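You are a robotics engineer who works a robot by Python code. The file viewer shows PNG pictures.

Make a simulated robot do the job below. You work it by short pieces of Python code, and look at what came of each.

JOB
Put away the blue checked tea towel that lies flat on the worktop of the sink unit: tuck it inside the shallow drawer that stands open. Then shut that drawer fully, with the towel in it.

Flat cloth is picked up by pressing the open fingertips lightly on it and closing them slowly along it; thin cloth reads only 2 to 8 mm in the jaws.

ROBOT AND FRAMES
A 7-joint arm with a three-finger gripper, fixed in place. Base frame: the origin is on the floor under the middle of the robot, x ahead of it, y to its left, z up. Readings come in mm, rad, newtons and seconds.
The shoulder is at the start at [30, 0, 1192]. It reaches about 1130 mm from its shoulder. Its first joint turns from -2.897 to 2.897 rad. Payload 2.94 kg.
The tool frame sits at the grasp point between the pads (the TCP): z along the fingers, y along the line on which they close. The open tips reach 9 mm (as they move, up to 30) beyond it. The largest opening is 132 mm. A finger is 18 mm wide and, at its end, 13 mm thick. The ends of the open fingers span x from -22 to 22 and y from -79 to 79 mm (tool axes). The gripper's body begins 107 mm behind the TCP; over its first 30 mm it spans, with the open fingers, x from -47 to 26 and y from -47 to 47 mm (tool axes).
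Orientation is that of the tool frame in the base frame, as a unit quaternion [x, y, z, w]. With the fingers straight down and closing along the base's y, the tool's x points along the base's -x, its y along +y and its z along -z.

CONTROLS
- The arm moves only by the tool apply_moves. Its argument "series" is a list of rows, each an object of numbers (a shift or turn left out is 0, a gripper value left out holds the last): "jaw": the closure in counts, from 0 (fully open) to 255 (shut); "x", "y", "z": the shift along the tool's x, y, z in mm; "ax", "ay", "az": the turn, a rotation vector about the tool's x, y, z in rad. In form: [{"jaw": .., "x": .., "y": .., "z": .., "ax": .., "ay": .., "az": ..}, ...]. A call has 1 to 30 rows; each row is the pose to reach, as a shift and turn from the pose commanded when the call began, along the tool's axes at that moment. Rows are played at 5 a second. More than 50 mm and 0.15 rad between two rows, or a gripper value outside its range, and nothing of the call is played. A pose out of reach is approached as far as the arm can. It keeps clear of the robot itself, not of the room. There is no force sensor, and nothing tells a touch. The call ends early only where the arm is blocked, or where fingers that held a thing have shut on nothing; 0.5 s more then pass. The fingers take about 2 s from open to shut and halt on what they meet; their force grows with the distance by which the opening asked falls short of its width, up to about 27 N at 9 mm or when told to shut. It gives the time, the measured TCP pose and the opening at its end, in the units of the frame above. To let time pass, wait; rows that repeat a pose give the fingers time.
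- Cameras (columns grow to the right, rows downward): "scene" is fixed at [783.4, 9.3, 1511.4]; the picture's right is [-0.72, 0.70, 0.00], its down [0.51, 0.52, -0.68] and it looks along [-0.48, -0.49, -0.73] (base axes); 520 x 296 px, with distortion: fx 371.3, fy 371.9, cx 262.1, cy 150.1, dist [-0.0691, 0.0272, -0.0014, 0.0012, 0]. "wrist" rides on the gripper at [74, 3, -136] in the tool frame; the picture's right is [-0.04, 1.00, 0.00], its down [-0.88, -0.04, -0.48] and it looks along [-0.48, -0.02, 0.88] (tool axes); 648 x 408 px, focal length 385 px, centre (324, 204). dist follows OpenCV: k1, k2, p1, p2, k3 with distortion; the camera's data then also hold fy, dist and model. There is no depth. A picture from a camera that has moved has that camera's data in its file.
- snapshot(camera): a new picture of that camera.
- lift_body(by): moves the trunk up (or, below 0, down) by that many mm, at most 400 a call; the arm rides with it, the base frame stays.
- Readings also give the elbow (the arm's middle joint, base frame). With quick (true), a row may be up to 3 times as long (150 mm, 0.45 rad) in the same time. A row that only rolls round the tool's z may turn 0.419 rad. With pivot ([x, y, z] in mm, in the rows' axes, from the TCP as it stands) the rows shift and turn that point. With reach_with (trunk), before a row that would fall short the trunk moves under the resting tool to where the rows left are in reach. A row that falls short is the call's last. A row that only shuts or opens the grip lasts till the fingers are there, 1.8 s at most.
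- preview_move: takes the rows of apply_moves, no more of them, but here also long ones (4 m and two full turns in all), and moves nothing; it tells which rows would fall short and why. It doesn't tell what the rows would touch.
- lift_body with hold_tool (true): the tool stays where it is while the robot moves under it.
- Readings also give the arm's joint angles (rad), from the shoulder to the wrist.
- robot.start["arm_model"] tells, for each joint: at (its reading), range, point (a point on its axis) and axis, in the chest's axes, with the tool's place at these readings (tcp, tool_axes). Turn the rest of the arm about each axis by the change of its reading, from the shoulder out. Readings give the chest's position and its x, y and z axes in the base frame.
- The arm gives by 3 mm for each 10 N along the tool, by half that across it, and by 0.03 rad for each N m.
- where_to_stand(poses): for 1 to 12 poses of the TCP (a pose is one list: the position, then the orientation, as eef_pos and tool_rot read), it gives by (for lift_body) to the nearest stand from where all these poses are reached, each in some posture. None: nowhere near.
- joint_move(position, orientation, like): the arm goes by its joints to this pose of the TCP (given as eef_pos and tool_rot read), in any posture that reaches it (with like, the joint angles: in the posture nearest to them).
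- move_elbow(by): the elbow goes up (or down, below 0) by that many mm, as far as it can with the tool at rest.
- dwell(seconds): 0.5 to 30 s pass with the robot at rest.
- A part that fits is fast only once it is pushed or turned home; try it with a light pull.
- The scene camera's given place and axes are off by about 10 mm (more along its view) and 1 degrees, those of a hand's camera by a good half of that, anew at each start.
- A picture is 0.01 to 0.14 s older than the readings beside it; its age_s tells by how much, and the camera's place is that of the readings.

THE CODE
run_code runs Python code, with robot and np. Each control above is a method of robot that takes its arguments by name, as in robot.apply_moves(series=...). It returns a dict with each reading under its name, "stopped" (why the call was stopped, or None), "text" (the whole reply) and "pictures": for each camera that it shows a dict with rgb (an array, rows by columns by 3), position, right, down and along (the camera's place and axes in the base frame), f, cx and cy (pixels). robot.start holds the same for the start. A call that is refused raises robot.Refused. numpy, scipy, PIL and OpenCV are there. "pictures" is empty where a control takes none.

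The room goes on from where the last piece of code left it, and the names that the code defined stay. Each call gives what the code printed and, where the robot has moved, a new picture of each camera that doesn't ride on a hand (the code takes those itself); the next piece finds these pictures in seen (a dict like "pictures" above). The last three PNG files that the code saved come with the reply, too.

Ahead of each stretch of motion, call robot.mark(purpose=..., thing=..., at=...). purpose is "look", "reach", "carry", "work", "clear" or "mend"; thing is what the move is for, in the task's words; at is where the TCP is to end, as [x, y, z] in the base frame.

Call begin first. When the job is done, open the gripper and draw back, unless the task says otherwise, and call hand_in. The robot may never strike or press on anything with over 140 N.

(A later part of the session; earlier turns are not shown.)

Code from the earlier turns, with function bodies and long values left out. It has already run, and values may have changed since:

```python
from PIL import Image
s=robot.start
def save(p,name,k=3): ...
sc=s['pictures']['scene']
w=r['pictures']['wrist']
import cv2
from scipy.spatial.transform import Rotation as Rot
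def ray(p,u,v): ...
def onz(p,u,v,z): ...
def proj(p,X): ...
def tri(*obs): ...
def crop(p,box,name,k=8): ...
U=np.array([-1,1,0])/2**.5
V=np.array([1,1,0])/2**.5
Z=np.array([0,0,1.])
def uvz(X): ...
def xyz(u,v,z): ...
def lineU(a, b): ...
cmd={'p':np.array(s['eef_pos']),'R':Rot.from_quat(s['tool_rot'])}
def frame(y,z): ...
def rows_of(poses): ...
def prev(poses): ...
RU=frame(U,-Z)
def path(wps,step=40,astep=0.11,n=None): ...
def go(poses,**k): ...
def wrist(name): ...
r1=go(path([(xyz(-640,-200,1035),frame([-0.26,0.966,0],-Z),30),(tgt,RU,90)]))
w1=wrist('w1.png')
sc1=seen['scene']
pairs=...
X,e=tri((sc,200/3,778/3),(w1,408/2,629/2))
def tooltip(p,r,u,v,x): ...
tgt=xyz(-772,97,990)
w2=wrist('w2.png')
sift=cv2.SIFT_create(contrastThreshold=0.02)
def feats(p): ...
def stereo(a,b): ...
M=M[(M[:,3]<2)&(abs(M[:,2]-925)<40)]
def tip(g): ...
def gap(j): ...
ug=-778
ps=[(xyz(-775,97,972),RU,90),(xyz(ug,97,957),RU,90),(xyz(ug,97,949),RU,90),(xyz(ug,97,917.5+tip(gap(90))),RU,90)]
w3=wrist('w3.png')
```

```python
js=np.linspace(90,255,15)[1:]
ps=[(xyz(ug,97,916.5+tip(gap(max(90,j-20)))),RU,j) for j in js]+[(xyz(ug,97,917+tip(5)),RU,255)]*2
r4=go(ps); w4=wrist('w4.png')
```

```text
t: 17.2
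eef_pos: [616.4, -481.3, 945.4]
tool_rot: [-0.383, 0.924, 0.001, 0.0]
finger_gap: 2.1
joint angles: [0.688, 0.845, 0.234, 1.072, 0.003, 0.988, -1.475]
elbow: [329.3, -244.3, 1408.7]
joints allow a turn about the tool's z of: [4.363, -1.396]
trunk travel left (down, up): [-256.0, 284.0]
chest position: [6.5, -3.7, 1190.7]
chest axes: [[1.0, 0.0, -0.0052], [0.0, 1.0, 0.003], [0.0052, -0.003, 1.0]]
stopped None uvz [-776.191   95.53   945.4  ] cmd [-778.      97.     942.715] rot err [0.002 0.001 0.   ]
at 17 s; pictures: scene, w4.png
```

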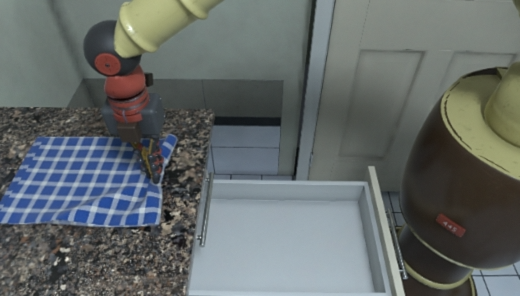

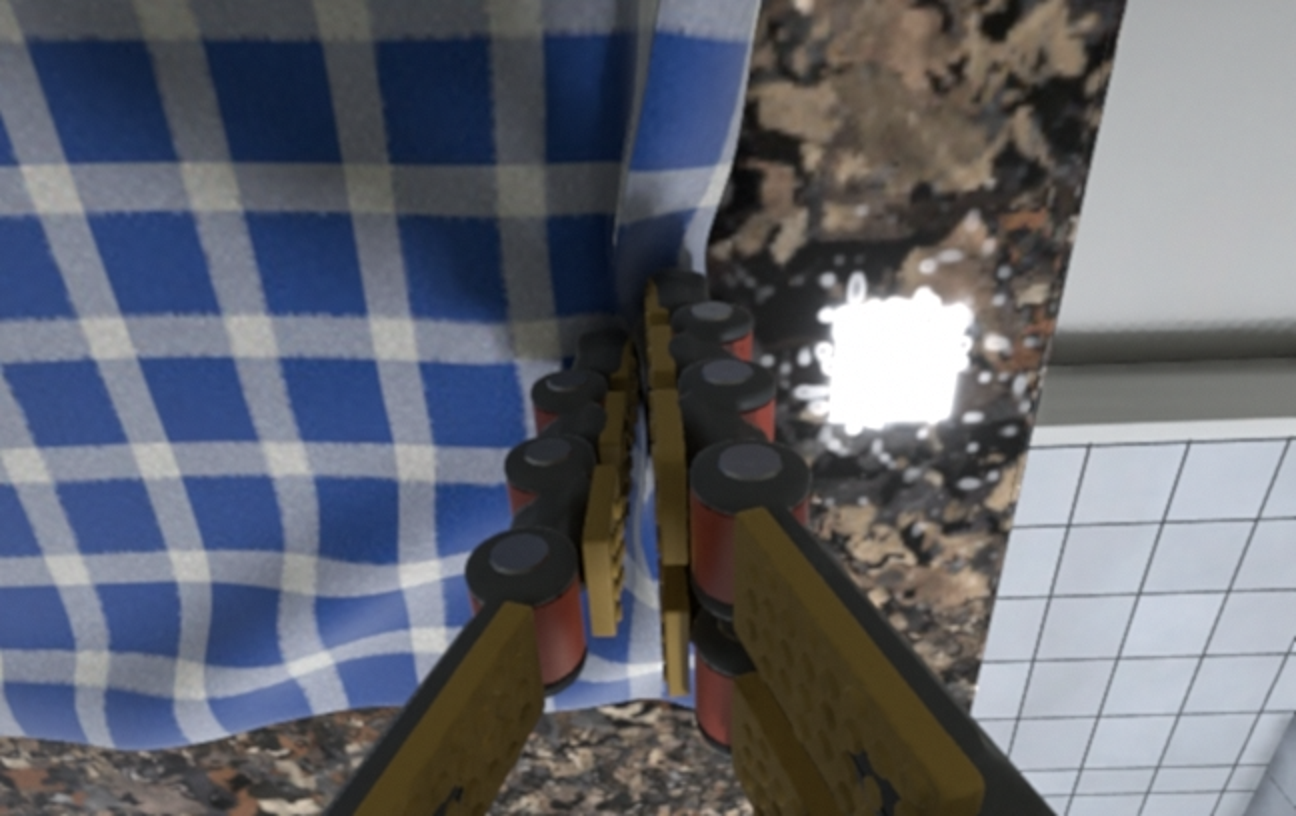

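```python
print('near rim inner',lineU((w1,1150/2,358/2),(sc,170+600/8,150+1128/8)),lineU((w3,1200/2,419/2),(w,350+1040/5,230+843/5)))
print('near floor edge',lineU((w1,1150/2,316/2),(w,350+850/5,230+672/5)))
tgt=xyz(-585,93,1235)
robot.mark(purpose='carry',thing='blue checked tea towel',at=list(map(float,tgt)))
r5=go(path([(xyz(-770,96,1040),RU,255),(xyz(-705,94,1180),RU,255),(tgt,RU,255)],step=28))
w5=wrist('w5.png'); save(r5['pictures']['scene'],'s5.png')
```

```text
near rim inner (array([-434.352,  241.937,  718.451]), array([-588.516,  241.937,  718.451])) (array([-475.822,  247.023,  708.319]), array([-675.762,  247.023,  708.319]))
near floor edge (array([-381.635,  249.353,  627.778]), array([-703.574,  249.353,  627.778]))
t: 21.3
eef_pos: [476.8, -345.6, 1237.6]
tool_rot: [-0.383, 0.924, 0.0, 0.001]
finger_gap: 2.1
joint angles: [0.663, 0.159, 0.211, 1.538, 0.003, 1.227, -1.449]
elbow: [151.6, -92.5, 1604.3]
joints allow a turn about the tool's z of: [4.363, -1.571]
trunk travel left (down, up): [-256.0, 284.0]
chest position: [4.6, -0.4, 1192.6]
chest axes: [[1.0, 0.0, -0.0035], [0.0, 1.0, 0.0015], [0.0035, -0.0015, 1.0]]
stopped None uvz [-581.525   92.772 1237.6  ] cmd [-585.   93. 1235.] rot err [ 0.001 -0.002  0.   ]
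Traceback (most recent call last):
  File "code10", line 6, in <module>
    w5=wrist('w5.png'); save(r5['pictures']['scene'],'s5.png')
                             ~~~~~~~~~~~~~~^^^^^^^^^
KeyError: 'scene'
at 22 s; pictures: scene, w5.png
```

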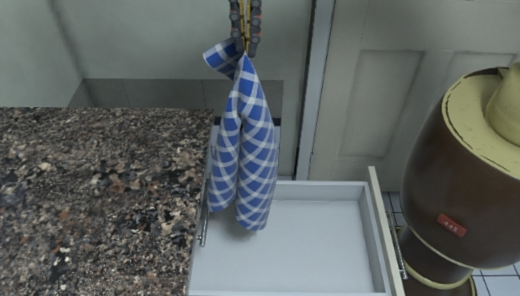

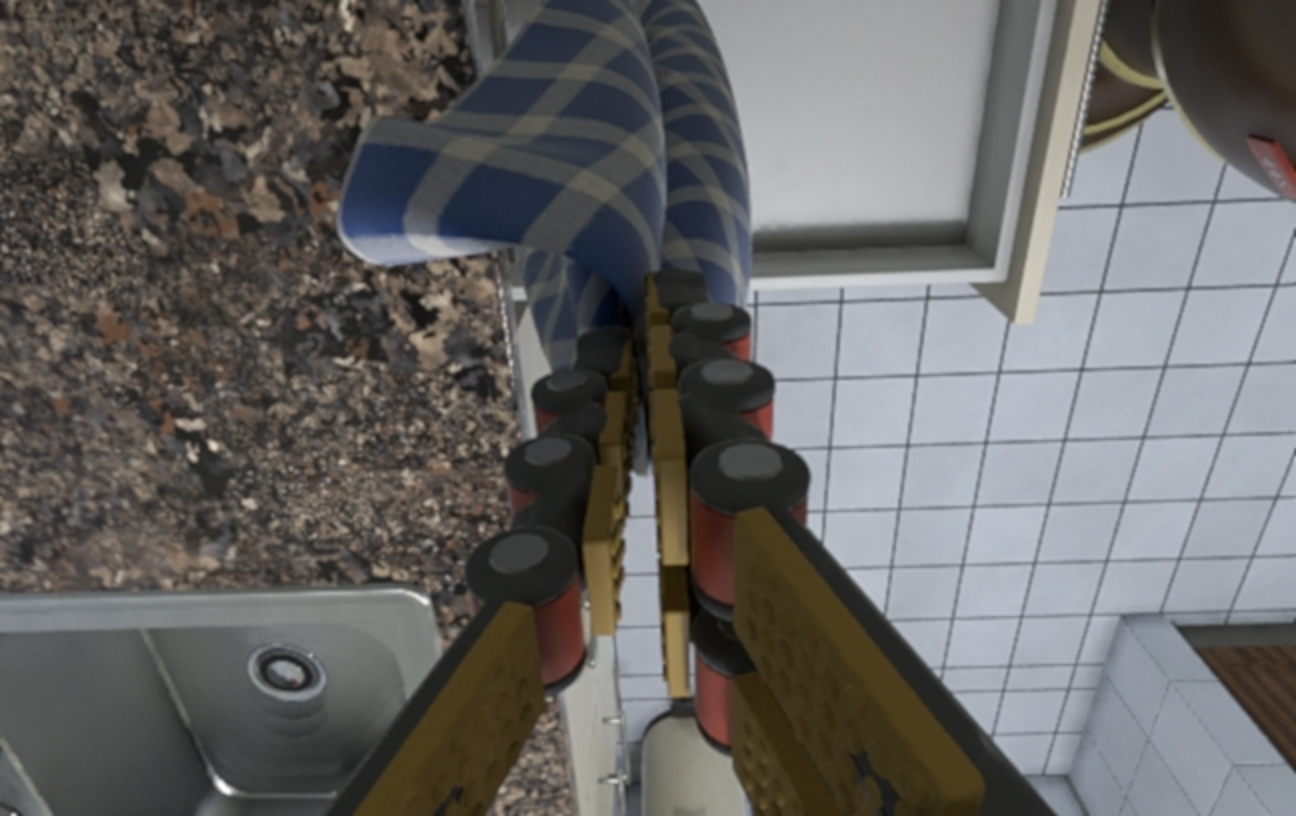

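```python
sc5=seen['scene']; crop(sc5,(150,0,350,296),'c1.png',4)
for n,a,b in [('rim front near',(330+443/8,150+1138/8),(993/2,266/2)),('handle end',(330+605/8,150+1025/8),(1067/2,195/2))]:
    X,e=tri((sc,*a),(w5,*b)); print(n,uvz(X),e)
print('floor corner',[uvz(onz(w5,966/2,245/2,z)) for z in (620,630,640)])
print('front top corner',[uvz(onz(w5,1031/2,322/2,z)) for z in (725,735,745)])
for px in [(212,212),(255,230),(203,55),(277,160)]:
    o,d=ray(sc5,*px); print(px,[uvz(o+d*(v-o@V)/(d@V)) for v in (30,93,160)])
```

```text
rim front near [-284.024  243.54   719.569] [np.float64(0.5915309262299904), np.float64(0.591530926229954)]
handle end [-214.43   193.862  681.101] [np.float64(1.3671968171498259), np.float64(1.3671968171498068)]
floor corner [array([-270.697,  254.962,  620.   ]), array([-274.769,  251.81 ,  630.   ]), array([-278.842,  248.657,  640.   ])]
front top corner [array([-243.872,  295.891,  725.   ]), array([-249.019,  291.596,  735.   ]), array([-254.165,  287.302,  745.   ])]
(212, 212) [array([-682.988,   30.   ,  704.309]), array([-666.884,   93.   ,  800.151]), array([-649.757,  160.   ,  902.079])]
(255, 230) [array([-573.323,   30.   ,  617.906]), array([-570.241,   93.   ,  724.009]), array([-566.964,  160.   ,  836.849])]
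(203, 55) [array([-651.814,   30.   , 1170.085]), array([-639.411,   93.   , 1210.616]), array([-626.221,  160.   , 1253.721])]
(277, 160) [array([-521.578,   30.   ,  909.237]), array([-524.641,   93.   ,  980.744]), array([-527.898,  160.   , 1056.792])]
at 22 s; pictures: c1.png
```

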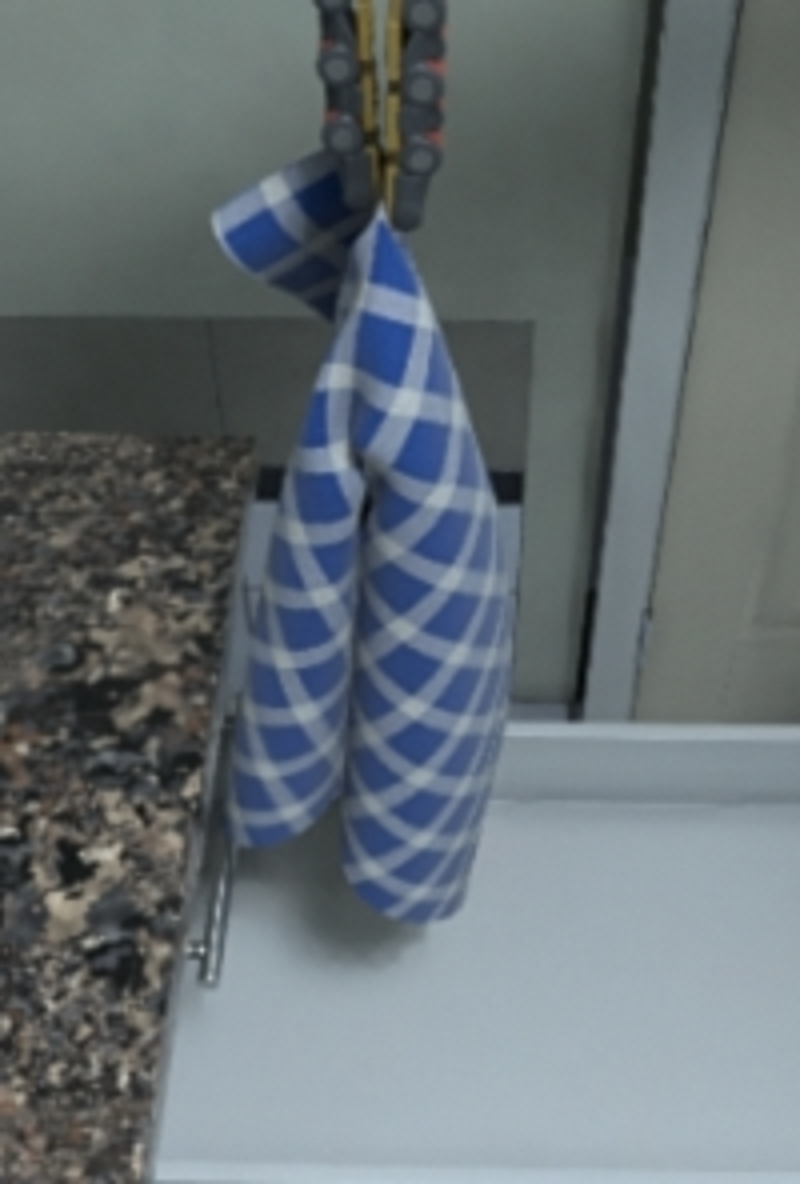

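```python
tgt=xyz(-362,92,688)
ps=path([(xyz(-572,86,1100),RU,255),(xyz(-570,86,955),RU,255),(xyz(-520,88,840),RU,255),(xyz(-440,90,740),RU,255),(tgt,RU,255)],step=26)
print(len(ps)); pv=robot.preview_move(series=rows_of(ps))['text']; print(pv)
if pv.startswith('every'):
    robot.mark(purpose='carry',thing='blue checked tea towel',at=list(map(float,tgt)))
    r6=go(ps); w6=wrist('w6.png')
    save(robot.snapshot(camera='scene')['pictures']['scene'],'s6.png')
```

```text
26
every row is in reach
t: 31.5
eef_pos: [319.5, -190.0, 689.1]
tool_rot: [-0.383, 0.924, 0.0, 0.001]
finger_gap: 2.1
joint angles: [0.585, 0.527, 0.911, 1.798, -0.03, -0.098, -1.34]
elbow: [311.9, -185.6, 1371.7]
joints allow a turn about the tool's z of: [6.283, -1.571]
trunk travel left (down, up): [-256.0, 284.0]
chest position: [4.7, -0.1, 1192.6]
chest axes: [[1.0, 0.0, -0.0036], [0.0, 1.0, 0.0012], [0.0036, -0.0012, 1.0]]
stopped None uvz [-360.271   91.57   689.1  ] cmd [-362.   92.  688.] rot err [ 0.001 -0.002  0.   ]
at 32 s; pictures: scene, w6.png, s6.png
```

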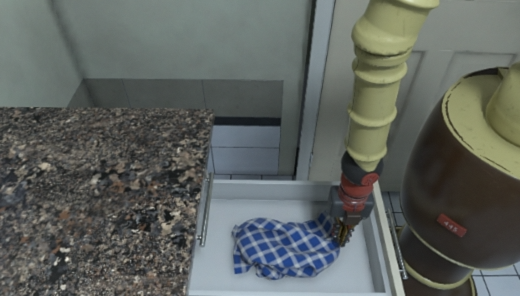

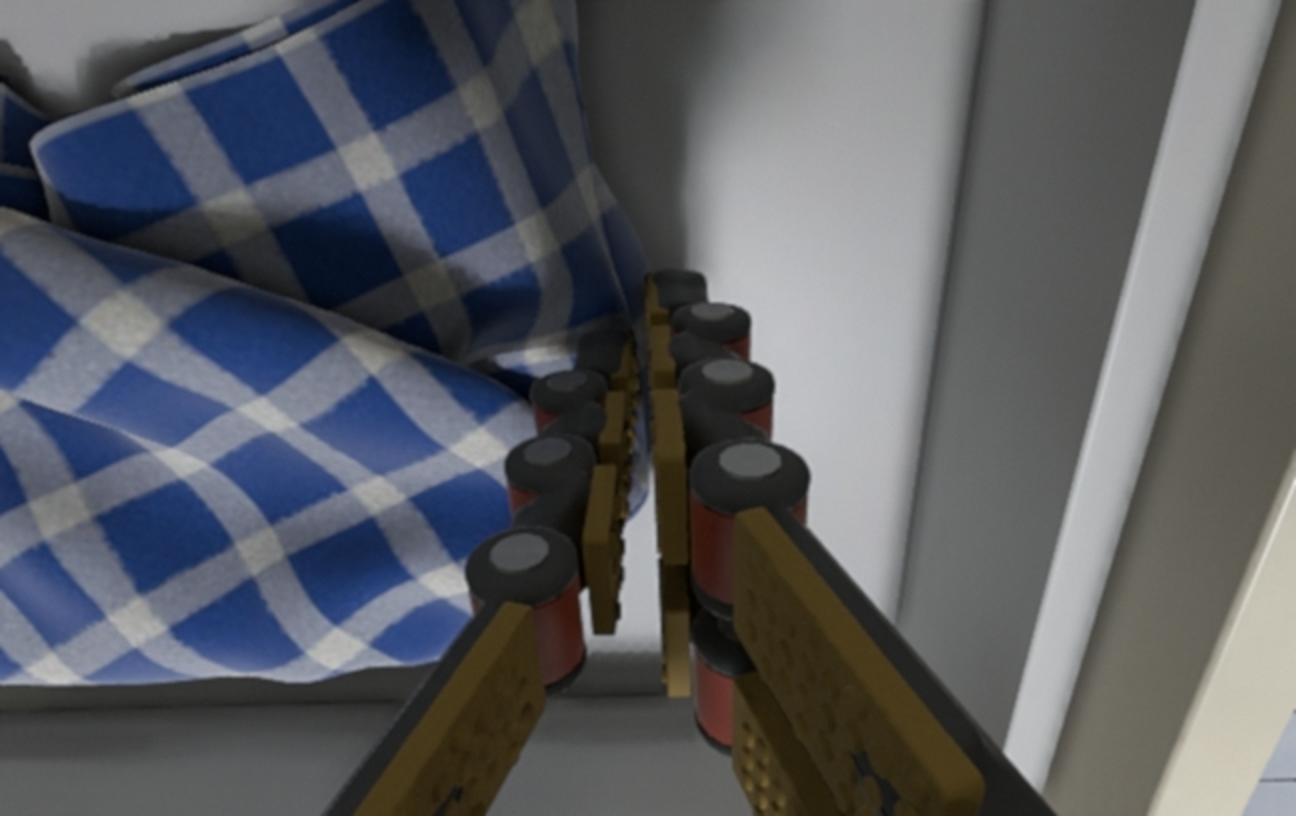

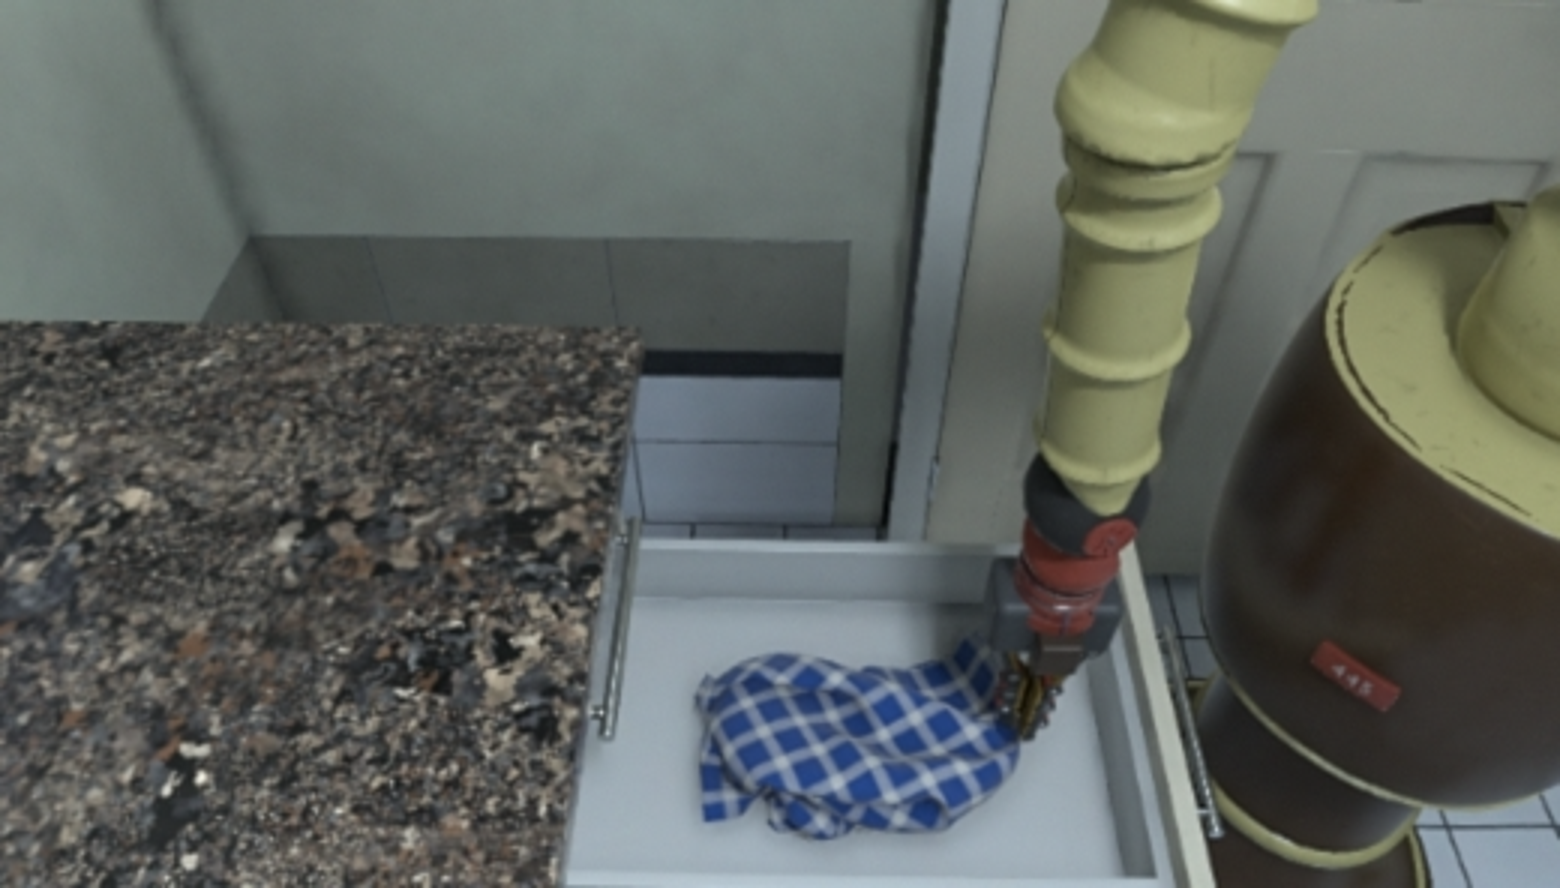

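```python
tgt=xyz(-345,105,800)
robot.mark(purpose='clear',thing='blue checked tea towel',at=list(map(float,tgt)))
ps=[(cmd['p'],RU,170)]
cmd['jaw']=170
ps+=path([(xyz(-356,94,745),RU,170),(tgt,RU,170)],step=28)
r7=go(ps); w7=wrist('w7.png')
sc7=robot.snapshot(camera='scene')['pictures']['scene']; crop(sc7,(190,160,410,296),'s7.png',6)
def RT(deg):
    a=np.radians(deg); return frame(U*np.cos(a)-Z*np.sin(a),-Z*np.cos(a)-U*np.sin(a))
for v in (110,130,150,170,190):
    print(v); prev([(xyz(-225,v,795),RT(0)),(xyz(-225,v,738),RT(0)),(xyz(-300,v,738),RT(10)),(xyz(-500,110,735),RT(45)),(xyz(-690,95,725),RT(60))])
```

```text
t: 34.4
eef_pos: [317.6, -168.7, 800.5]
tool_rot: [-0.383, 0.924, 0.0, 0.0]
finger_gap: 44.7
joint angles: [0.534, 0.255, 0.801, 2.046, 0.033, 0.037, -1.353]
elbow: [264.5, -139.6, 1482.6]
joints allow a turn about the tool's z of: [6.283, -4.538]
trunk travel left (down, up): [-256.0, 284.0]
chest position: [4.1, -0.8, 1190.9]
chest axes: [[1.0, 0.0, -0.0033], [0.0, 1.0, 0.0009], [0.0033, -0.0009, 1.0]]
stopped None uvz [-343.866  105.288  800.5  ] cmd [-345.  105.  800.] rot err [0. 0. 0.]
110
every row is in reach
130
every row is in reach
150
every row is in reach
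170
every row is in reach
190
every row is in reach
at 34 s; pictures: scene, w7.png, s7.png
```

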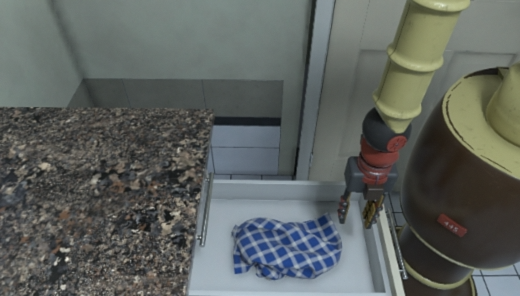

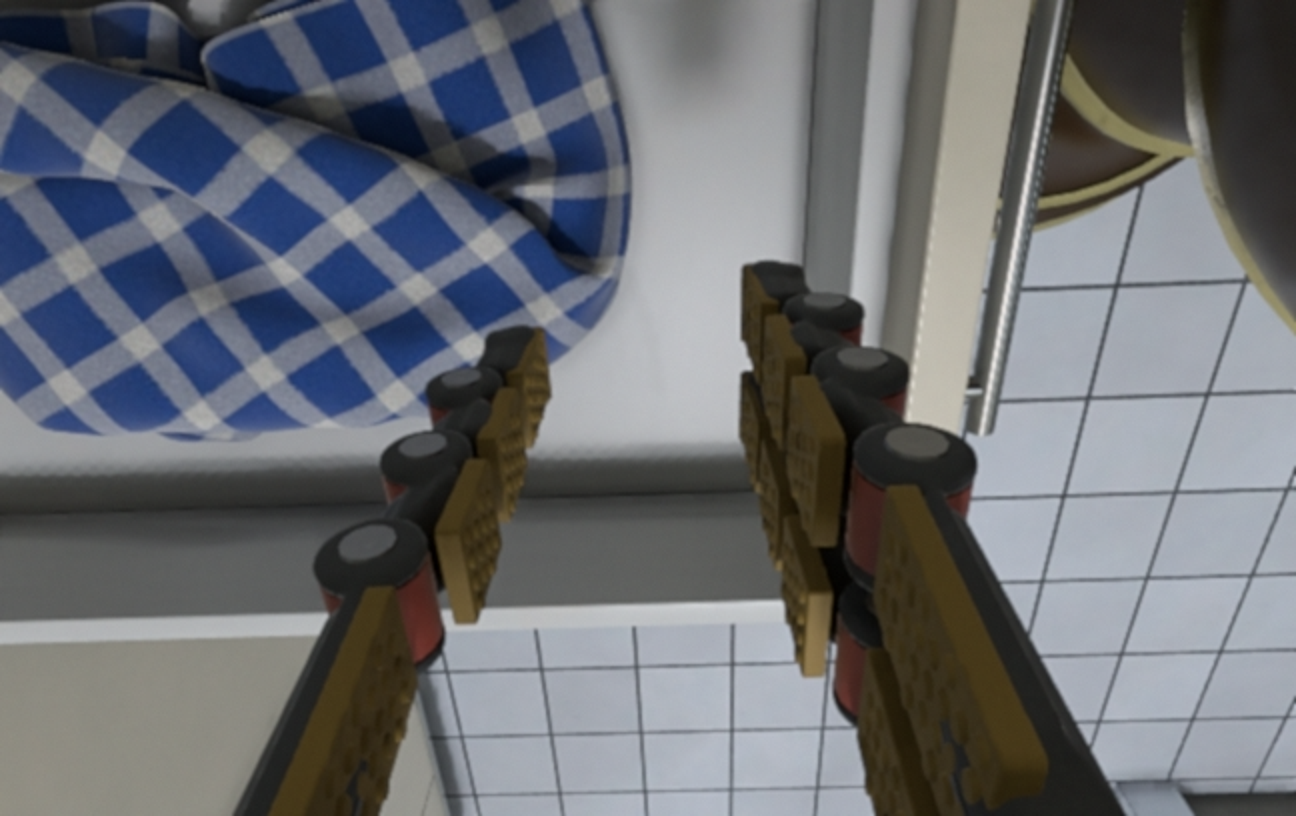

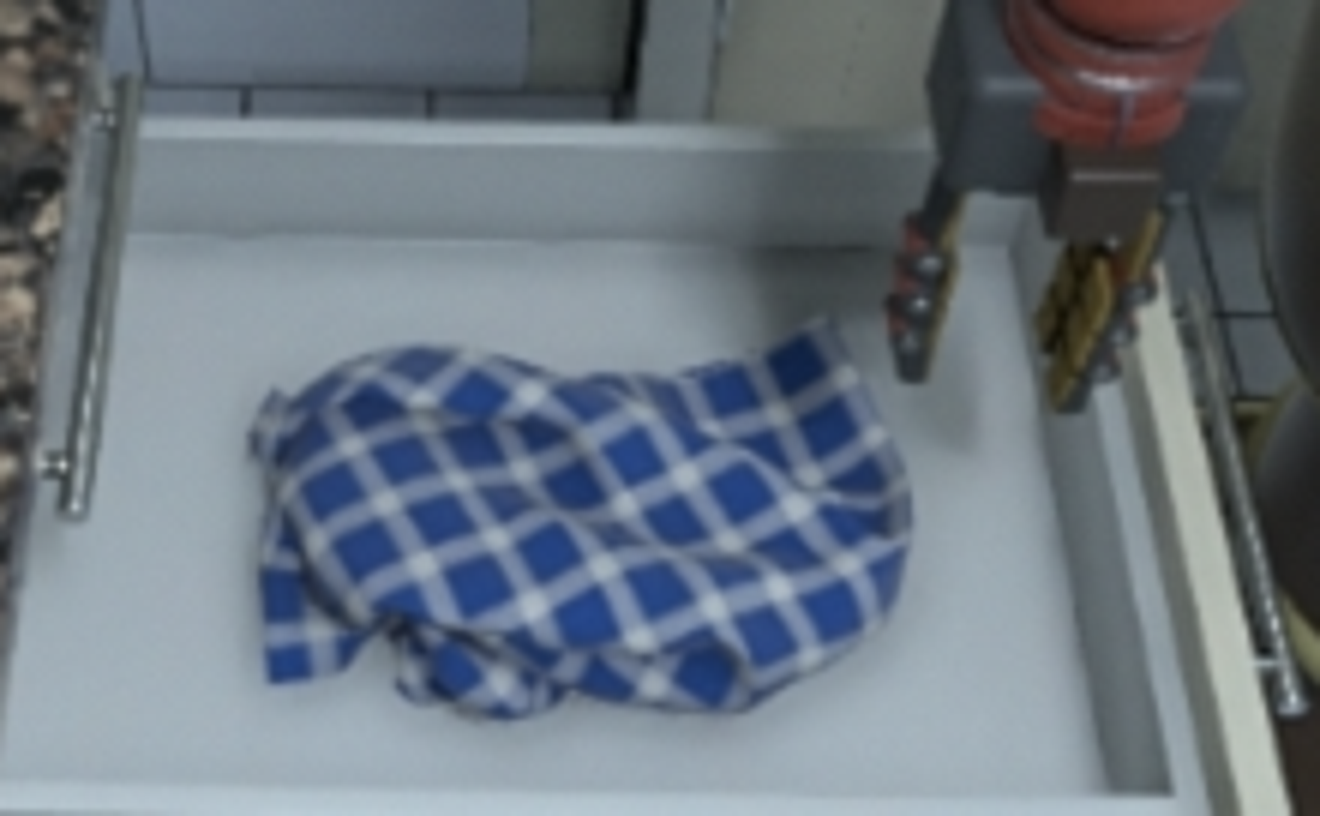

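```python
SP=[(847,562),(797,507),(740,455),(685,475),(735,545),(778,588),(710,605),(665,550),(625,503),(603,567),(640,638),(535,607),(497,538),(425,567),(383,500),(352,442),(422,402),(450,480),(520,468),(530,392),(640,407),(587,437),(652,685),(807,470),(778,412),(875,437),(845,377),(315,548),(470,358)]
WP=[(540,305),(485,243),(420,172),(375,200),(420,285),(342,328),(265,153),(228,298),(158,222),(103,155),(75,266),(200,415),(65,390),(140,345),(15,80),(405,72),(527,127),(597,92),(490,35)]
for b in WP:
    c=[]
    for a in SP:
        X,e=tri((sc7,190+a[0]/6,160+a[1]/6),(w7,b[0]/2,b[1]/2))
        if e[0]<2.5 and 635<X[2]<750: c.append((a,np.round(uvz(X)).tolist(),round(float(e[0]),1)))
    print(b,c)
X,e=tri((sc7,190+1290/6,160+705/6),(w7,982/2,430/2),(w5,1067/2,195/2)); print('handle end',uvz(X),e)
print('front top',[(uvz(onz(w7,1003/2,180/2,z)),uvz(onz(w7,936/2,180/2,z))) for z in (735,745,755)])
print('rim',lineU((w7,600/2,604/2),(sc7,190+700/6,160+790/6)))
print('floor',[uvz(onz(w7,600/2,497/2,z)) for z in (630,640,650)])
```

```text
(540, 305) [((847, 562), [-383.0, 128.0, 675.0], 0.0), ((875, 437), [-375.0, 106.0, 734.0], 2.3)]
(485, 243) [((797, 507), [-400.0, 104.0, 675.0], 0.9), ((807, 470), [-397.0, 98.0, 694.0], 2.0), ((845, 377), [-386.0, 84.0, 743.0], 2.4)]
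(420, 172) [((740, 455), [-421.0, 79.0, 672.0], 2.3), ((778, 412), [-410.0, 75.0, 702.0], 0.1)]
(375, 200) []
(420, 285) [((735, 545), [-427.0, 120.0, 671.0], 0.9), ((710, 605), [-436.0, 131.0, 640.0], 0.2)]
(342, 328) [((740, 455), [-432.0, 112.0, 732.0], 0.1), ((640, 638), [-468.0, 147.0, 645.0], 2.1)]
(265, 153) []
(228, 298) [((535, 607), [-512.0, 133.0, 644.0], 2.3)]
(158, 222) [((587, 437), [-491.0, 87.0, 704.0], 1.8)]
(103, 155) [((450, 480), [-545.0, 74.0, 642.0], 0.7)]
(75, 266) []
(200, 415) [((625, 503), [-478.0, 136.0, 737.0], 0.2), ((535, 607), [-511.0, 159.0, 692.0], 1.4)]
(65, 390) [((425, 567), [-554.0, 144.0, 695.0], 2.2), ((520, 468), [-517.0, 124.0, 738.0], 2.5)]
(140, 345) []
(15, 80) [((422, 402), [-557.0, 46.0, 656.0], 2.2)]
(405, 72) []
(527, 127) []
(597, 92) [((875, 437), [-359.0, 59.0, 655.0], 1.2)]
(490, 35) []
handle end [-212.988  191.217  675.755] [np.float64(2.005474789747161), np.float64(2.996565971043972), np.float64(4.369987229503363)]
front top [(array([-248.925,   76.885,  735.   ]), array([-266.331,   76.138,  735.   ])), (array([-253.358,   74.594,  745.   ]), array([-269.911,   73.884,  745.   ])), (array([-257.791,   72.303,  755.   ]), array([-273.492,   71.629,  755.   ]))]
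rim (array([-366.994,  239.049,  711.28 ]), array([-453.76 ,  239.049,  711.28 ]))
floor [array([-371.858,  245.066,  630.   ]), array([-370.808,  238.112,  640.   ]), array([-369.758,  231.158,  650.   ])]
at 34 s; pictures: none, as the robot has not moved
```

```python
for a,b in [((778,588),(468,348)),((685,475),(345,212)),((640,407),(265,153)),((710,605),(342,328)),((603,567),(228,298)),((550,505),(158,222)),((520,468),(103,155)),((535,607),(140,345)),((497,538),(75,266)),((422,402),(15,80)),((640,638),(200,415)),((535,607),(65,390))]:
    X,e=tri((sc7,190+a[0]/6,160+a[1]/6),(w7,b[0]/2,b[1]/2)); print(a,b,uvz(X),round(e[0],1))
def ortho(p,z,ur=(-660,-320),vr=(-30,230),k=1.5):
    uu,vv=np.meshgrid(np.arange(*ur,1/k),np.arange(*vr,1/k))
    X=uu[...,None]*U+vv[...,None]*V+z*Z-p['position']
    c=np.stack([X@p['right'],X@p['down'],X@p['along']],-1).reshape(-1,3)
    K=np.array([[p['f'],0,p['cx']],[0,p.get('fy',p['f']),p['cy']],[0,0,1.]])
    m=cv2.projectPoints(c,np.zeros(3),np.zeros(3),K,np.array(p.get('dist',np.zeros(5)),float))[0].reshape(*uu.shape,2).astype(np.float32)-.5
    return cv2.remap(p['rgb'],m[...,0],m[...,1],cv2.INTER_CUBIC)
Image.fromarray(np.vstack([np.hstack([ortho(p,z) for z in (675,695,715)]) for p in (sc7,w7)])).save('o.png')
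```

```text
(778, 588) (468, 348) [-411.792  142.415  678.066] 1.1
(685, 475) (345, 212) [-446.199   90.803  676.842] 1.1
(640, 407) (265, 153) [-463.454   67.4    689.648] 3.0
(710, 605) (342, 328) [-448.609  140.216  672.264] 10.5
(603, 567) (228, 298) [-488.851  125.269  673.819] 7.9
(550, 505) (158, 222) [-508.035   96.718  671.306] 6.1
(520, 468) (103, 155) [-520.699   75.383  666.802] 7.3
(535, 607) (140, 345) [-519.82   142.28   678.884] 11.9
(497, 538) (75, 266) [-533.407  111.761  678.288] 10.7
(422, 402) (15, 80) [-557.014   45.577  656.342] 2.2
(640, 638) (200, 415) [-485.55   162.733  702.312] 18.1
(535, 607) (65, 390) [-524.992  149.967  705.91 ] 18.4
at 34 s; pictures: o.png
```

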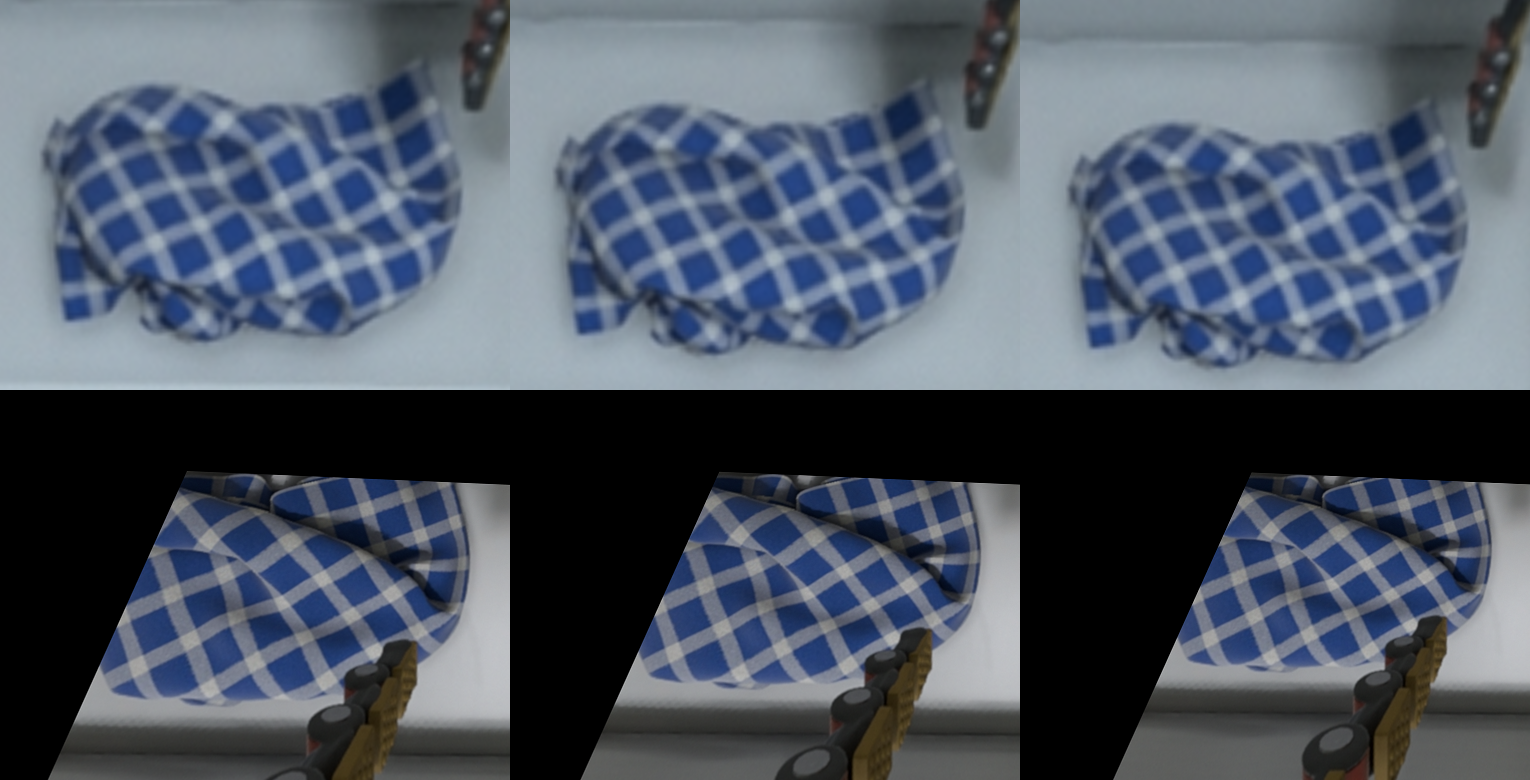

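```python
im=Image.open('s7.png').convert('RGB'); from PIL import ImageDraw; dr=ImageDraw.Draw(im)
for i,(a,b) in enumerate([((125,320),(265,153)),((375,345),(420,172)),((480,447),(485,243)),((375,497),(420,285)),((260,548),(342,328)),((60,515),(228,298)),((180,460),(290,262)),((50,665),(200,415)),((335,650),(395,395)),((372,160),(405,72)),((33,145),(203,52))]):
    X,e=tri((w6,a[0]/2,a[1]/2),(w7,b[0]/2,b[1]/2)); q=(proj(sc7,X)-[190,160])*6; print(i,b,uvz(X),round(e[0],1),q)
    dr.ellipse([q[0]-4,q[1]-4,q[0]+4,q[1]+4],fill='red'); dr.text((q[0]+5,q[1]),str(i),fill='yellow')
im.save('s7b.png')
for a,b in [((530,392),(103,155)),((470,358),(15,80)),((640,407),(265,153)),((587,437),(215,200)),((520,468),(75,266)),((485,430),(75,266)),((550,430),(158,222)),((685,475),(342,328)),((603,567),(200,415)),((497,538),(65,390))]:
    X,e=tri((sc7,190+a[0]/6,160+a[1]/6),(w7,b[0]/2,b[1]/2)); print(a,b,uvz(X),round(e[0],1))
```

```text
0 (265, 153) [-465.026   70.378  680.903] 0.0 [640.748 428.686]
1 (420, 172) [-416.775   78.89   678.664] 0.1 [755.477 449.904]
2 (485, 243) [-398.082  102.892  681.157] 0.0 [805.921 498.152]
3 (420, 285) [-424.923  117.868  677.428] 0.7 [743.217 534.812]
4 (342, 328) [-457.787  133.912  674.682] 0.9 [665.095 573.12 ]
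5 (228, 298) [-490.699  115.224  686.187] 2.6 [584.348 517.461]
6 (290, 262) [-471.014  108.941  672.526] 0.5 [629.513 520.209]
7 (200, 415) [-516.562  163.106  683.109] 1.4 [522.656 629.366]
8 (395, 395) [-439.234  156.017  687.455] 1.3 [717.43  609.461]
9 (405, 72) [-436.3     54.167  606.126] 0.8 [690.674 482.897]
10 (203, 52) [-490.493   40.742  653.177] 0.6 [575.48  401.832]
(530, 392) (103, 155) [-510.27    64.702  695.692] 3.2
(470, 358) (15, 80) [-535.433   42.904  686.31 ] 3.5
(640, 407) (265, 153) [-463.454   67.4    689.648] 3.0
(587, 437) (215, 200) [-485.68    81.255  687.223] 3.8
(520, 468) (75, 266) [-519.706  100.066  704.339] 3.5
(485, 430) (75, 266) [-526.902   93.466  707.935] 6.9
(550, 430) (158, 222) [-501.112   84.723  697.097] 4.7
(685, 475) (342, 328) [-445.81   115.557  714.551] 7.1
(603, 567) (200, 415) [-489.378  149.153  715.043] 4.3
(497, 538) (65, 390) [-529.946  137.539  715.932] 3.8
at 34 s; pictures: s7b.png
```

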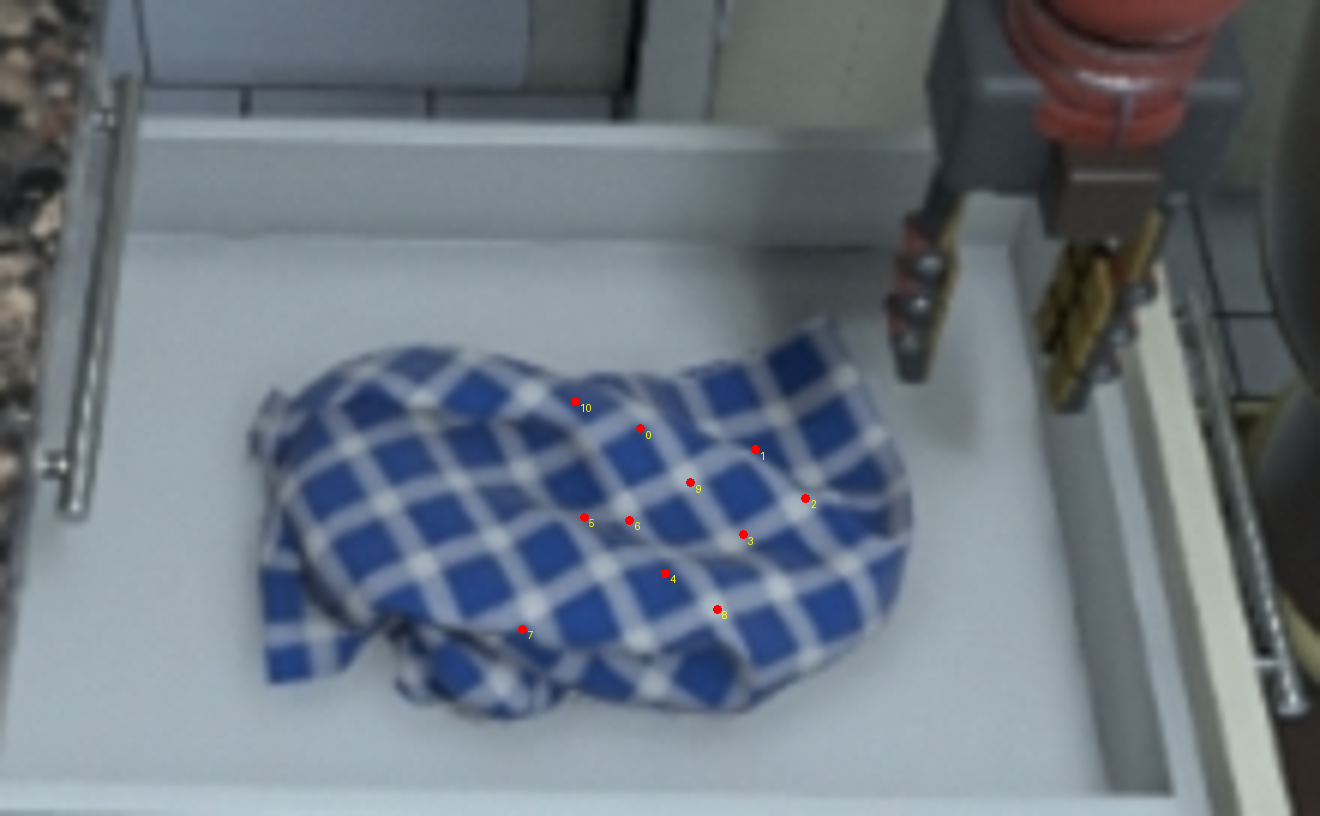

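```python
tgt=xyz(-223,130,738)
ps=path([(xyz(-262,125,800),RU,255),(xyz(-225,130,783),RU,255),(tgt,RU,255)],step=25)
pv=robot.preview_move(series=rows_of(ps))['text']; print(pv)
if pv.startswith('every'):
    robot.mark(purpose='reach',thing='shallow drawer',at=list(map(float,tgt)))
    r8=go(ps); w8=wrist('w8.png')
def tp(u,v,z,deg): R=RT(deg); return (xyz(u,v,z)-24.6*R.apply([0,0,1]),R,255)
push=path([tp(-270,128,713,4),tp(-350,122,712,18),tp(-500,110,712,42),tp(-620,102,712,56),tp(-680,100,712,58)],step=22)
print(len(push)); prev(push+[tp(-715,100,712,58)])
```

```text
every row is in reach
t: 37.1
eef_pos: [248.4, -65.1, 739.1]
tool_rot: [-0.382, 0.924, -0.001, -0.001]
finger_gap: 0.1
joint angles: [0.293, 0.297, 1.038, 2.072, 0.005, -0.267, -1.082]
elbow: [311.1, -83.0, 1421.2]
joints allow a turn about the tool's z of: [0.349, -1.92]
trunk travel left (down, up): [-256.0, 284.0]
chest position: [3.2, -0.2, 1192.0]
chest axes: [[1.0, 0.0, -0.0031], [0.0, 1.0, -0.0001], [0.0031, 0.0001, 1.0]]
stopped None uvz [-221.678  129.613  739.1  ] cmd [-223.  130.  738.] rot err [-0.003  0.001 -0.001]
21
every row is in reach
at 37 s; pictures: scene, w8.png
```

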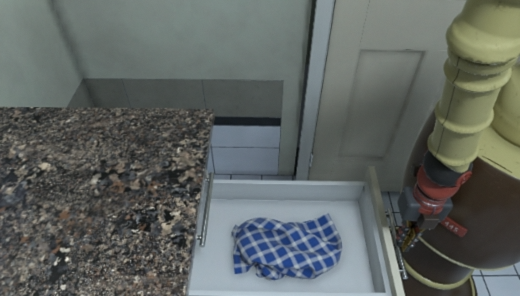

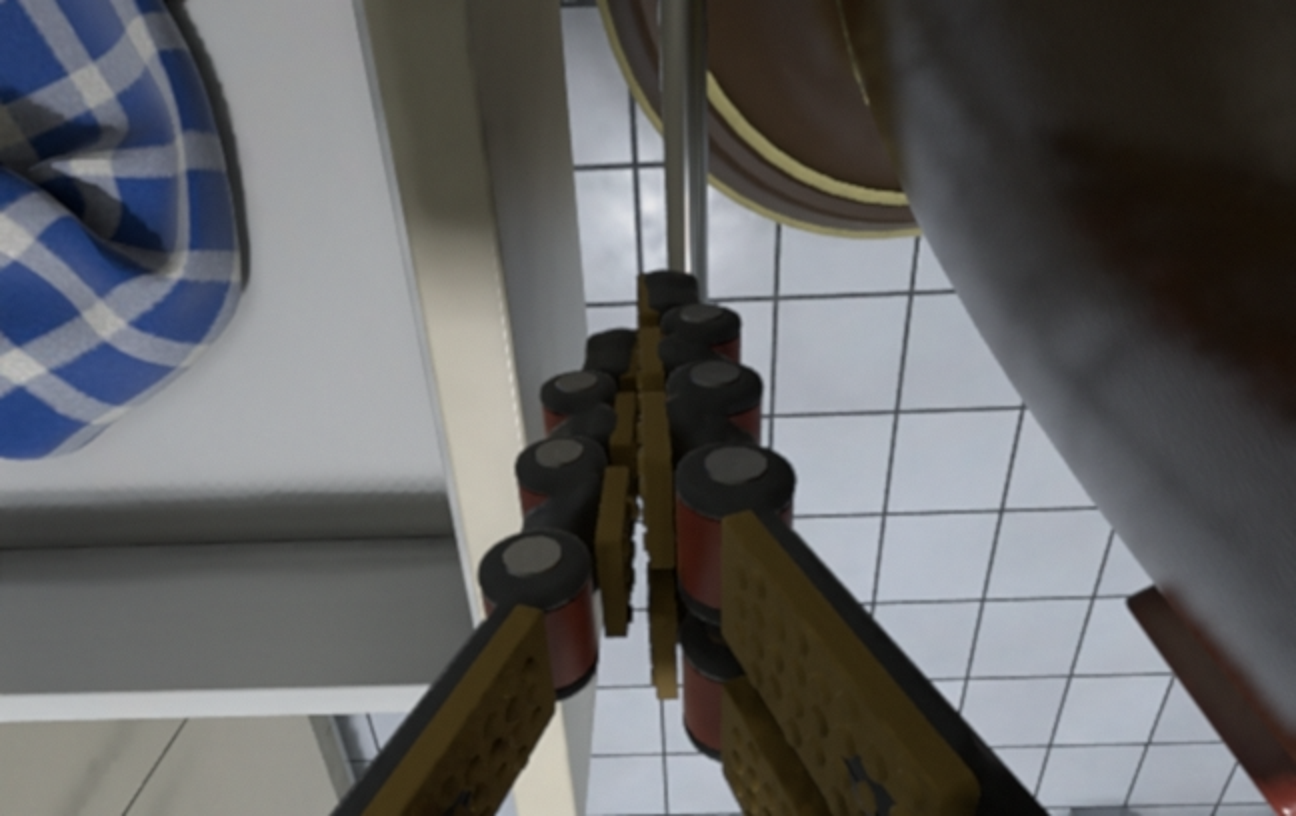

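```python
push=path([tp(-270,130,713,4),tp(-350,130,712,18),tp(-480,130,712,40),tp(-570,130,712,52)],step=22)
pv=robot.preview_move(series=rows_of(push+[tp(-715,130,712,58)]))['text']; print(pv)
if pv.startswith('every'):
    robot.mark(purpose='work',thing='shallow drawer',at=list(map(float,push[-1][0])))
    r9=go(push); w9=wrist('w9.png')
```

```text
every row is in reach
t: 41.3
eef_pos: [481.3, -297.1, 728.4]
tool_rot: [-0.345, 0.83, -0.406, 0.166]
finger_gap: 0.1
joint angles: [0.456, 0.585, 1.11, 1.567, 0.304, -1.028, -1.529]
elbow: [334.1, -149.8, 1310.4]
joints allow a turn about the tool's z of: [4.538, -1.396]
trunk travel left (down, up): [-256.0, 284.0]
chest position: [4.7, -1.2, 1190.4]
chest axes: [[1.0, 0.0, -0.004], [0.0, 1.0, 0.001], [0.004, -0.001, 1.0]]
stopped None uvz [-550.412  130.249  728.4  ] cmd [-550.615  130.     727.145] rot err [-0.004  0.003  0.   ]
at 41 s; pictures: scene, w9.png
```

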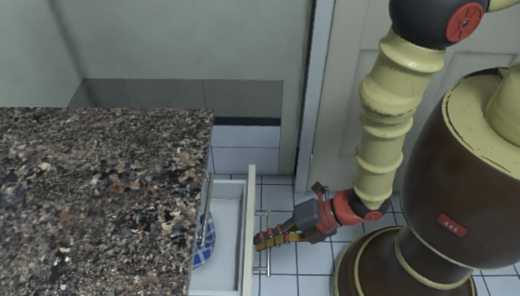

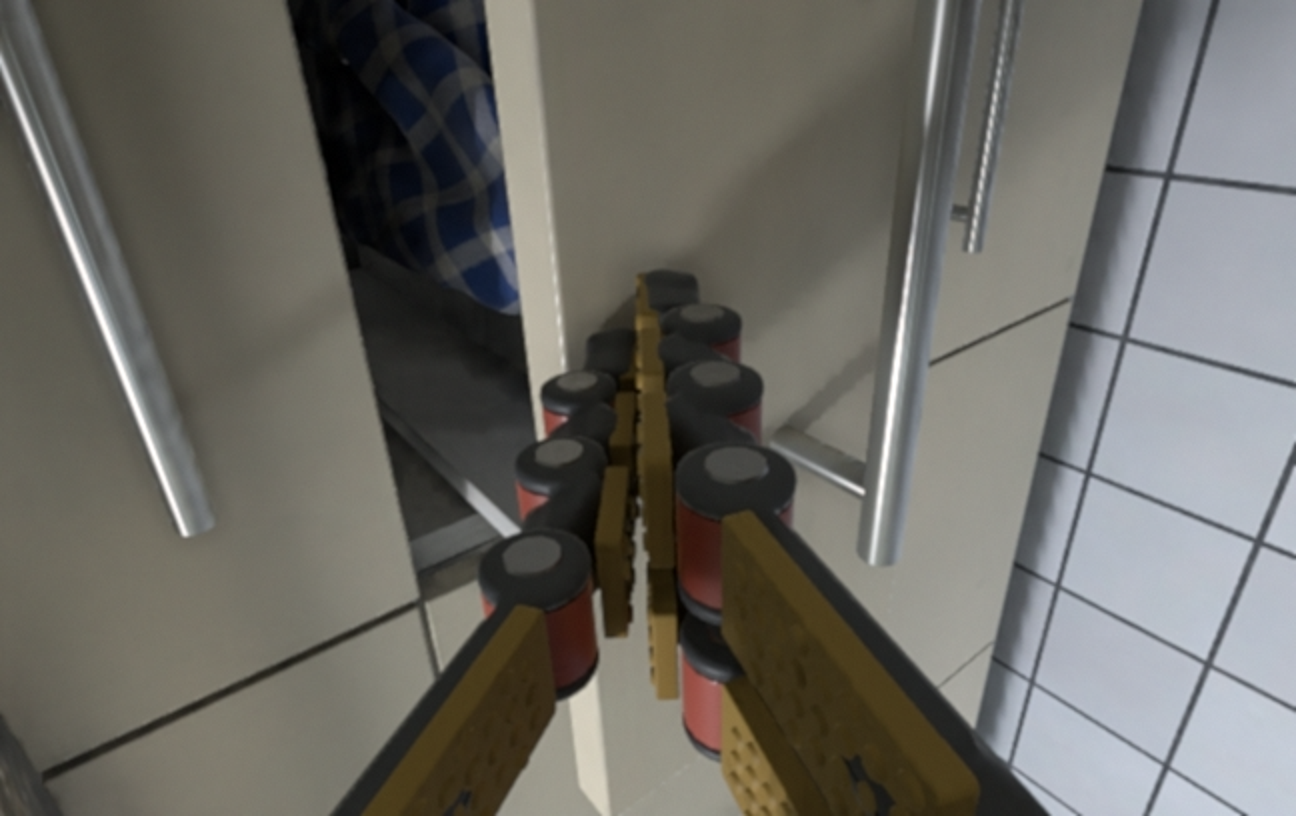

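```python
sc9=seen['scene']
X,e=tri((sc,170+257/8,150+765/8),(w9,197/2,530/2)); print('top handle',uvz(X),e)
X,e=tri((sc9,269,275.5),(w9,878/2,560/2)); print('this handle',uvz(X),e)
def onv(p,u,v,vv):
    o,d=ray(p,u,v); return uvz(o+d*(vv-o@V)/(d@V))
for vv in (188,192,196): print(onv(w9,197/2,530/2,vv),onv(w9,878/2,560/2,vv),onv(w9,973/2,251/2,vv))
for vv in (286,290,294): print(onv(w9,418/2,600/2,vv),onv(w9,610/2,815/2,vv))
crop(sc9,(180,150,330,296),'c1.png',7)
```

```text
top handle [-675.115  187.767  809.103] [np.float64(4.928188259332617), np.float64(4.928188259332623)]
this handle [-533.448  185.726  670.898] [np.float64(2.5271035335239977), np.float64(2.527103533523887)]
[-666.982  188.     806.77 ] [-532.033  188.     669.175] [-663.086  188.     415.535]
[-673.828  192.     806.694] [-534.795  192.     664.934] [-669.815  192.     403.615]
[-680.675  196.     806.617] [-537.556  196.     660.692] [-676.543  196.     391.695]
[-711.768  286.     738.548] [-576.058  286.     731.16 ]
[-716.478  290.     737.318] [-578.408  290.     729.802]
[-721.187  294.     736.088] [-580.759  294.     728.443]
at 41 s; pictures: c1.png
```

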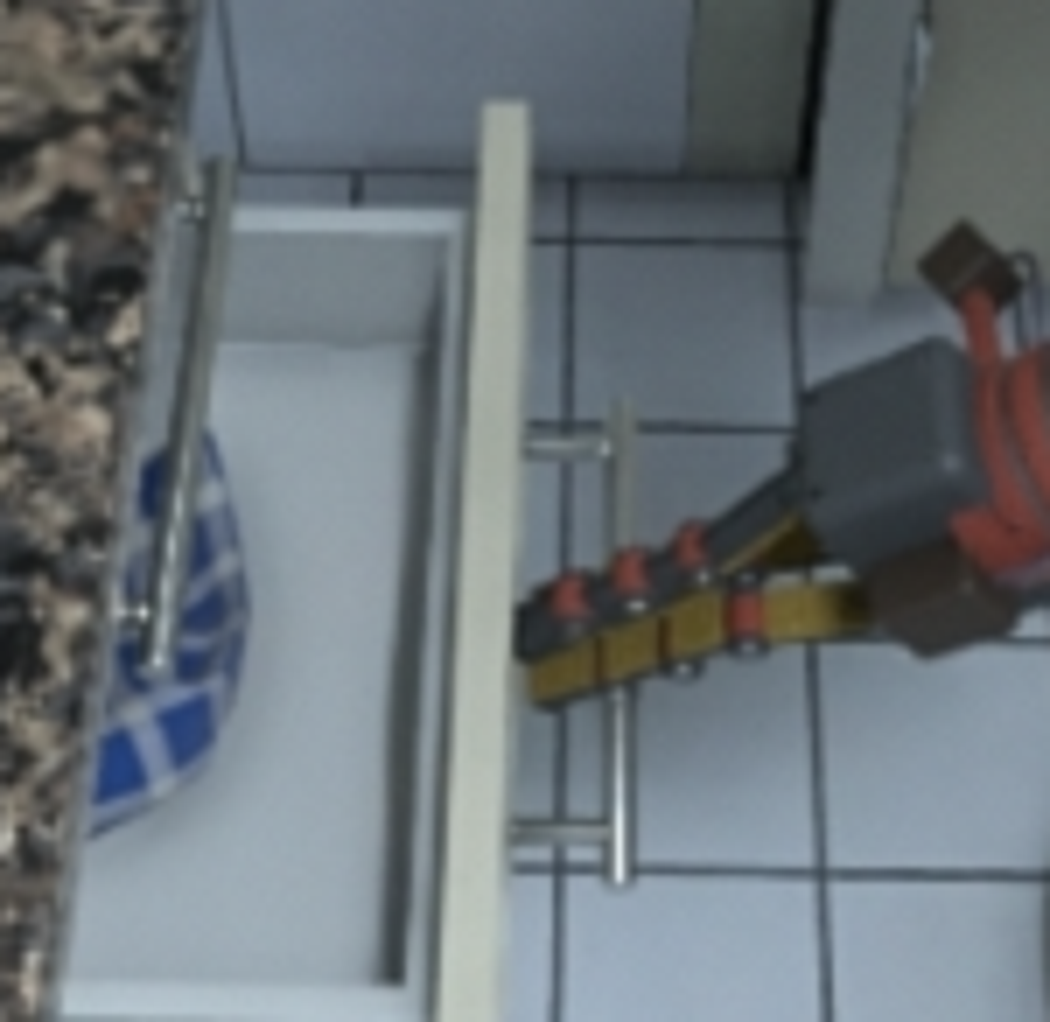

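```python
push=path([tp(-650,130,711,58),tp(-696,130,711,59)],step=22)+[tp(u,130,711,59) for u in (-703,-708,-712,-714)]
robot.mark(purpose='work',thing='shallow drawer',at=list(map(float,push[-1][0])))
r10=go(push); w10=wrist('w10.png')
for vv in (188,192,196): pass
```

```text
t: 43.8
eef_pos: [580.5, -396.6, 725.4]
tool_rot: [-0.334, 0.805, -0.453, 0.19]
finger_gap: 0.1
joint angles: [0.548, 0.764, 0.983, 1.297, 0.248, -0.934, -1.595]
elbow: [344.5, -194.9, 1275.3]
joints allow a turn about the tool's z of: [4.538, -1.396]
trunk travel left (down, up): [-256.0, 284.0]
chest position: [5.5, -2.6, 1191.5]
chest axes: [[1.0, 0.0, -0.0044], [0.0, 1.0, 0.0015], [0.0044, -0.0015, 1.0]]
stopped None uvz [-690.914  130.037  725.4  ] cmd [-692.914  130.     723.67 ] rot err [ 0.005 -0.     0.003]
at 44 s; pictures: scene, w10.png
```

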